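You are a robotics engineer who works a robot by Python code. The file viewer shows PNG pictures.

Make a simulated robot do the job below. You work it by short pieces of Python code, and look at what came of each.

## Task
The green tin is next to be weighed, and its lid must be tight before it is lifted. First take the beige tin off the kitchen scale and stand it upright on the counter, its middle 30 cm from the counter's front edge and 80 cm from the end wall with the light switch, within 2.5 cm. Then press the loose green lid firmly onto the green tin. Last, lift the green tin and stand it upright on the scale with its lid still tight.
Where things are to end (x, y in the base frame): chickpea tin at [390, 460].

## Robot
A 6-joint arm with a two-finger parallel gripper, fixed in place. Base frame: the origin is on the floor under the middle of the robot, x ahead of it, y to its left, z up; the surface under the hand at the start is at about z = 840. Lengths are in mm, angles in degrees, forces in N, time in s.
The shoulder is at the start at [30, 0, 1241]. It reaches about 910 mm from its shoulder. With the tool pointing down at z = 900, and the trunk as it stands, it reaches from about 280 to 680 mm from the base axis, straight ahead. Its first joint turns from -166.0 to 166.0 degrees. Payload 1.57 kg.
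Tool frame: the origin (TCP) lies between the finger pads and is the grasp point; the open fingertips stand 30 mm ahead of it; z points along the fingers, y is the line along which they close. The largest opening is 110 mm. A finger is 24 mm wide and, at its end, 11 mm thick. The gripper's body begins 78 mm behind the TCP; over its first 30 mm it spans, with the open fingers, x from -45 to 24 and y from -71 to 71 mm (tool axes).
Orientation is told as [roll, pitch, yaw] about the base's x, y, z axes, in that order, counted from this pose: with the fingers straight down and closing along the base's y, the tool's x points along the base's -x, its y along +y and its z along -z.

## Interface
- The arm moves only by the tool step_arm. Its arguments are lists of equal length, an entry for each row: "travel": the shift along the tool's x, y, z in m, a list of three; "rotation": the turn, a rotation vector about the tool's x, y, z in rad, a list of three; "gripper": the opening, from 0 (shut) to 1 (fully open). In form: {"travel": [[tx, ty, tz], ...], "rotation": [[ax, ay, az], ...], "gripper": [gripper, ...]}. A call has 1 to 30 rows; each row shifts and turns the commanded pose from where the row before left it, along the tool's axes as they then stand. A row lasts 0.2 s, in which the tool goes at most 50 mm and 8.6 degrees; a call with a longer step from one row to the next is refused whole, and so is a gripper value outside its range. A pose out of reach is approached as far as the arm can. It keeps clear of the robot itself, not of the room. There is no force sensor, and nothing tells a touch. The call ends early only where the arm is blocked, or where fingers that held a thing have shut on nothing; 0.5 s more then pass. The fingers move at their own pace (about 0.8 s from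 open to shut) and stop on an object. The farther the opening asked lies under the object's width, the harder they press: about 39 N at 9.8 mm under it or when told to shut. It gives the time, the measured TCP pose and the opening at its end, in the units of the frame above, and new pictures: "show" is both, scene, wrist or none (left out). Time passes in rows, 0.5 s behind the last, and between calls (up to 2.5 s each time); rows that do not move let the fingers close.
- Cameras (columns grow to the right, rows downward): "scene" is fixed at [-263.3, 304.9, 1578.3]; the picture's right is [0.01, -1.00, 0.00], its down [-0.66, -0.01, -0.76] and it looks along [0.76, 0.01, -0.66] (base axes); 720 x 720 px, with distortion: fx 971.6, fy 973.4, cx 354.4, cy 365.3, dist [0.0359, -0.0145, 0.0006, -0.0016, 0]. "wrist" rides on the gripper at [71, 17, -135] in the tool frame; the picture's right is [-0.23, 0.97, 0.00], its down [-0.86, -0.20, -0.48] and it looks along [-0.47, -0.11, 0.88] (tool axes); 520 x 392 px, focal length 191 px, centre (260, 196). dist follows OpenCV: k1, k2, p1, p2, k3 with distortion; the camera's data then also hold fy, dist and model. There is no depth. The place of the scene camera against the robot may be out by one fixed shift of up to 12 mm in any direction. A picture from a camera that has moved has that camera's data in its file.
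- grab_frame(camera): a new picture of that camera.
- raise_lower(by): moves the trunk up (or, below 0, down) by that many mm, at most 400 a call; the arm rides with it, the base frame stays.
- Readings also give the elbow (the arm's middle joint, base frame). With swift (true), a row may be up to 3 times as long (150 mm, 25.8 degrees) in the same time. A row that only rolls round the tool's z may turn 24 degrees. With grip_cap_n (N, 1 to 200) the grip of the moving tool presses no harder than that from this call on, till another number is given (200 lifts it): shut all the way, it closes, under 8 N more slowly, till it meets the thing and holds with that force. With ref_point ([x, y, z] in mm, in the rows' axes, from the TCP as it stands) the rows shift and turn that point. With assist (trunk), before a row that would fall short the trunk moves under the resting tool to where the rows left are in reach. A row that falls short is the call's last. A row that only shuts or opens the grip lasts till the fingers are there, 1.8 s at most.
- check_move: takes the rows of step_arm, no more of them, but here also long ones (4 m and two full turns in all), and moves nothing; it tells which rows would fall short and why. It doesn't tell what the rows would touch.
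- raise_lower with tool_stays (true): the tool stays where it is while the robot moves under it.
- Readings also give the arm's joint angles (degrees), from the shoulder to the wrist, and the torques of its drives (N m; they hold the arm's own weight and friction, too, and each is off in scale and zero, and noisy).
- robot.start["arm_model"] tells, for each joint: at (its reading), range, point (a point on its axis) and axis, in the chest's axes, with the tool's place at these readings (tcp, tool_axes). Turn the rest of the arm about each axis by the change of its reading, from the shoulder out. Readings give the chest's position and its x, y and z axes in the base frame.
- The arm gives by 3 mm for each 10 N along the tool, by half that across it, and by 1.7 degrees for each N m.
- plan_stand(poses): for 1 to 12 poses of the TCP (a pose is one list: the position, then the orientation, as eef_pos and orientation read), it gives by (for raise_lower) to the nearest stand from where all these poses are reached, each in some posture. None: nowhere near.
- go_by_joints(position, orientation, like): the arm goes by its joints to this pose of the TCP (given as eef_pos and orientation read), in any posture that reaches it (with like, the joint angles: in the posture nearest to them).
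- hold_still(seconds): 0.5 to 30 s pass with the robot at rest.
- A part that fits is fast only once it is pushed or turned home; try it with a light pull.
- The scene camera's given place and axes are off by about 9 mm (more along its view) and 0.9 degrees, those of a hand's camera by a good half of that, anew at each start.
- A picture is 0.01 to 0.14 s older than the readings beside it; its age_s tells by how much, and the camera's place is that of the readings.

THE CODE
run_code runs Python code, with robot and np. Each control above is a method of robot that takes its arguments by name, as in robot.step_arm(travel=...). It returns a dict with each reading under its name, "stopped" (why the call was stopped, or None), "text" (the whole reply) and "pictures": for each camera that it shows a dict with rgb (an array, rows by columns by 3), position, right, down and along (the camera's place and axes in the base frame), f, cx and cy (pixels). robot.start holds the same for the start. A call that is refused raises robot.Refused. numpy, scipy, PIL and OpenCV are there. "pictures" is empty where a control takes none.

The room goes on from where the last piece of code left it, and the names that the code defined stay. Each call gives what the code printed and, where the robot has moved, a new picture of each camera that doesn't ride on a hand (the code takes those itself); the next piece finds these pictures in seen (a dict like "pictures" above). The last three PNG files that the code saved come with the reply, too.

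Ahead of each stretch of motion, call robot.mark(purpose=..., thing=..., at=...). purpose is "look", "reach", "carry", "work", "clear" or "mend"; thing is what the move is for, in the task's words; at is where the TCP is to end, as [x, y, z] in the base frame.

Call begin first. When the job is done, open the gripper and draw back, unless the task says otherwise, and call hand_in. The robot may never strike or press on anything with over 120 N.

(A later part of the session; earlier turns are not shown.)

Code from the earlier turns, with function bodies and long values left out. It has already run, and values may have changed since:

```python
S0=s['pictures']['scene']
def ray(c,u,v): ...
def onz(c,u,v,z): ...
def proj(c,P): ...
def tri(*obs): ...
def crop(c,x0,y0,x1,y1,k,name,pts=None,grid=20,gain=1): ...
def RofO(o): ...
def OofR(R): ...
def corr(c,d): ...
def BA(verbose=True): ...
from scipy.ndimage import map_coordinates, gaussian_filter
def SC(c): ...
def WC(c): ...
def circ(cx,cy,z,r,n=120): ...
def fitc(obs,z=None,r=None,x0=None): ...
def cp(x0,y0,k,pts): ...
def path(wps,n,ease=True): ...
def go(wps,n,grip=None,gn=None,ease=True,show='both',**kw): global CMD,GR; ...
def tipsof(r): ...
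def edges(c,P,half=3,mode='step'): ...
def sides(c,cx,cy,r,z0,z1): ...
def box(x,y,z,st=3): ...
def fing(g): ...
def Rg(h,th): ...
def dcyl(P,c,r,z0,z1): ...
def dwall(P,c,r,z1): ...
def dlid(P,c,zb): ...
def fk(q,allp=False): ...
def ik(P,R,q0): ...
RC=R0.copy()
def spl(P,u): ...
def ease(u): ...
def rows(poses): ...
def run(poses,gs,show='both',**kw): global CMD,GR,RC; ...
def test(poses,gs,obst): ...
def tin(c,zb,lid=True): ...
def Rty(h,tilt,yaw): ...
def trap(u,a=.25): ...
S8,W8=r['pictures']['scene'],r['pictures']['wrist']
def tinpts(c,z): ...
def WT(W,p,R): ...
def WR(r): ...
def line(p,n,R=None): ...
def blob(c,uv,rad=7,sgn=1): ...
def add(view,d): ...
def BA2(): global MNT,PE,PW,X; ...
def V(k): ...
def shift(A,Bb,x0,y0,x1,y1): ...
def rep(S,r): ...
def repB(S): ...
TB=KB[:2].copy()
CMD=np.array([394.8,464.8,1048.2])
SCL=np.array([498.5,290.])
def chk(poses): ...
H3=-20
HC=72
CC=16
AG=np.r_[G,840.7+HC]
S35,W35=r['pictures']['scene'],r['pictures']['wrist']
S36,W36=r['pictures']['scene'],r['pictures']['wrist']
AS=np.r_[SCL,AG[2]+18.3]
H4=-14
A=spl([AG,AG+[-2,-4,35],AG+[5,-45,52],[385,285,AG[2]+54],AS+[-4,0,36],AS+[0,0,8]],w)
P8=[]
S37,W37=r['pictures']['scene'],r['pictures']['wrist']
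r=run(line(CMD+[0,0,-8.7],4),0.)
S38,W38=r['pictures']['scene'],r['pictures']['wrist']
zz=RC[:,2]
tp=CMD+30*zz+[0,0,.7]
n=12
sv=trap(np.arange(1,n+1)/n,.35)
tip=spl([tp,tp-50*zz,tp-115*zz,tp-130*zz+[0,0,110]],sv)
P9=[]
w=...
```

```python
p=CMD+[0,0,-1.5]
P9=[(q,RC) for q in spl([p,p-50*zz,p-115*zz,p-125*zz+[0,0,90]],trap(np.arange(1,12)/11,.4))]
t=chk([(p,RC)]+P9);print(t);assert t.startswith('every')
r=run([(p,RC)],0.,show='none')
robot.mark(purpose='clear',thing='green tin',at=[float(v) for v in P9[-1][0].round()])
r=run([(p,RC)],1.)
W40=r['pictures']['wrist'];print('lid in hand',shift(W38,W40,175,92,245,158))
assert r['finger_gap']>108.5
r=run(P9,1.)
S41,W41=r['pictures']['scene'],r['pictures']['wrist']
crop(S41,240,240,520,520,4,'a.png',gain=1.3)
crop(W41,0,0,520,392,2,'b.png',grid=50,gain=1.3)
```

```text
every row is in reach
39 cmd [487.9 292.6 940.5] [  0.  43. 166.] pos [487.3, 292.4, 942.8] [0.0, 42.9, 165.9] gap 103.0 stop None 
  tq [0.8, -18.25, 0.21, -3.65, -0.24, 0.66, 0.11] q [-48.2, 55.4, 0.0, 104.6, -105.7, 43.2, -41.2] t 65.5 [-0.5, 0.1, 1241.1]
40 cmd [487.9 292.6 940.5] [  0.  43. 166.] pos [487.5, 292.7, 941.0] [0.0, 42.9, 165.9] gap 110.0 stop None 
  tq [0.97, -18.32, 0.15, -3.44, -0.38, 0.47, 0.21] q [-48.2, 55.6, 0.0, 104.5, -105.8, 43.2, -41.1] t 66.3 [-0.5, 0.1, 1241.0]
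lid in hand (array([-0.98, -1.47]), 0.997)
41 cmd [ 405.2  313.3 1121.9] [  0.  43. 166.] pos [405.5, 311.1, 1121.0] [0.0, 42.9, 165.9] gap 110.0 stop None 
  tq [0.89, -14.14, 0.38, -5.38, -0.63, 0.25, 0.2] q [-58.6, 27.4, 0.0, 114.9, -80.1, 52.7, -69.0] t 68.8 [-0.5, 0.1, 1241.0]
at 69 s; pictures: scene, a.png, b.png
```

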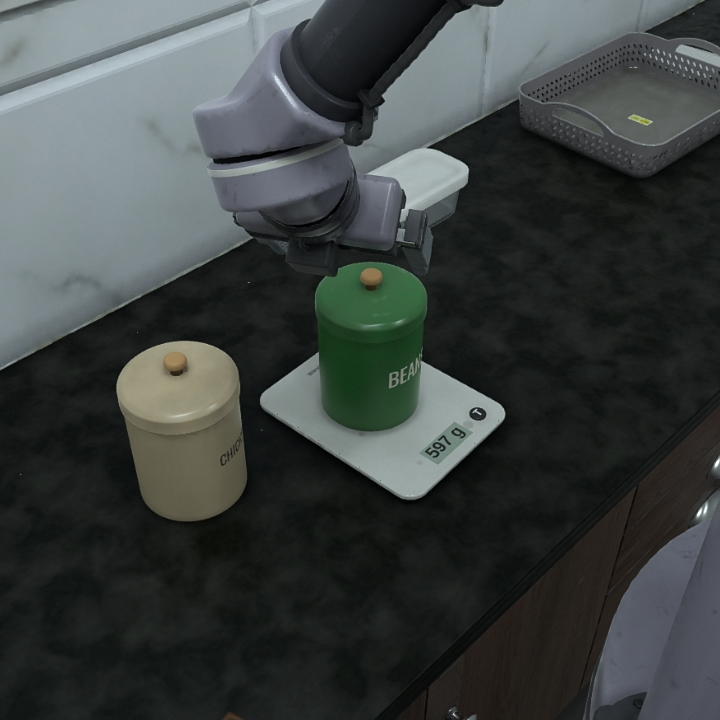

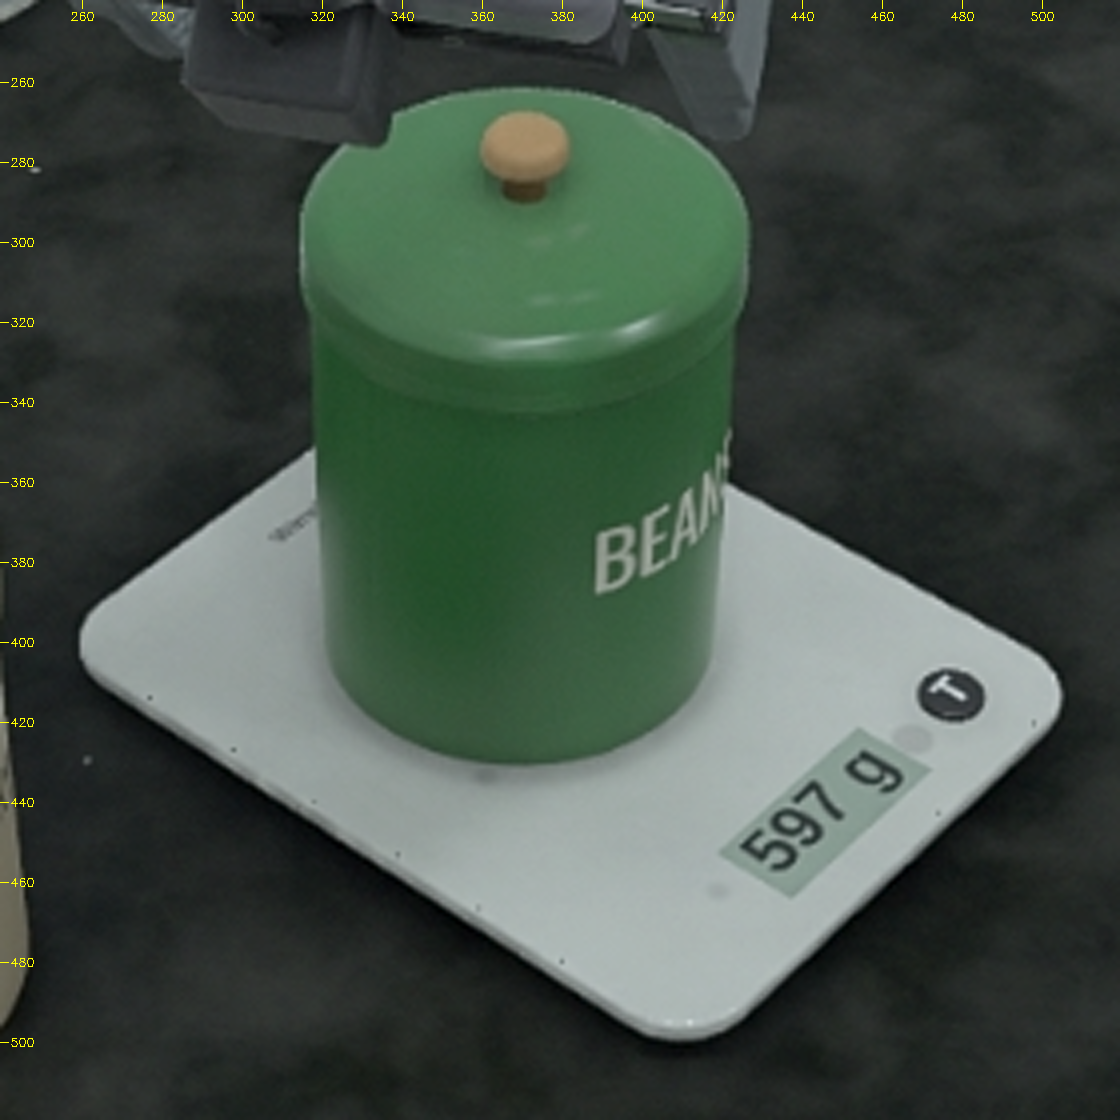

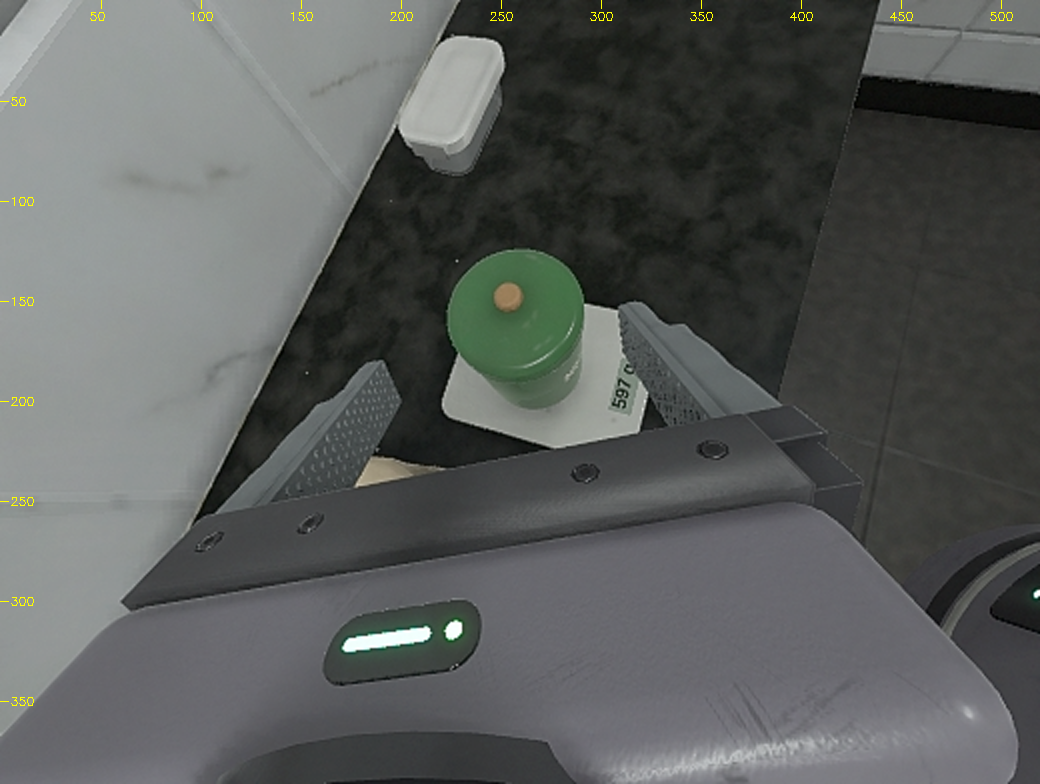

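```python
def vedge(S,u0,u1,v0,v1):
    im=gaussian_filter(S['rgb'].astype(float),(.5,.5,0))[v0:v1,u0:u1].mean(1)
    g=np.linalg.norm(np.diff(im,axis=0),axis=1);i=g.argmax();a,b,c_=g[i-1:i+2]
    return v0+i+.5+.5*(a-c_)/(a-2*b+c_)
for nm,S in (('beige at start',S0),('beige loose',S8),('green now',S41)):
    t,b=vedge(S,366,376,256,266),vedge(S,366,376,426,435);print(nm,round(t,2),round(b,2),'height px',round(b-t,2))
repB(S41)
e=edges(SC(S41),circ(*TB,841,51.5)[38:82]);c_=fitc([(SC(S41),e)],z=841,r=51.5,x0=[*TB,841,51.5]);print(c_,'off target',np.linalg.norm(c_[0][:2]-[390,460]),'from front edge',c_[0][:2]@[.7071,.7071]-308.5)
print('scale',shift(S0,S41,462,398,512,428),'tray',shift(S0,S41,600,100,700,185))
```

```text
beige at start 261.25 430.92 height px 169.66
beige loose 259.86 430.99 height px 171.12
green now 261.43 430.83 height px 169.4
lid (array([0.25, 0.97]), 0.993) skirt (array([0.33, 1.1 ]), 0.995) base (array([0.19, 0.06]), 0.996)
(array([396.9, 466.8, 841. ,  51.5]), np.float64(0.26)) off target 9.687620966986675 from front edge 302.22226999999987
scale (array([-0.01,  0.02]), 0.999) tray (array([-0.06,  0.02]), 0.999)
at 69 s; pictures: none, as the robot has not moved
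```

Request:
hand_in()

```text
Handed in.
```

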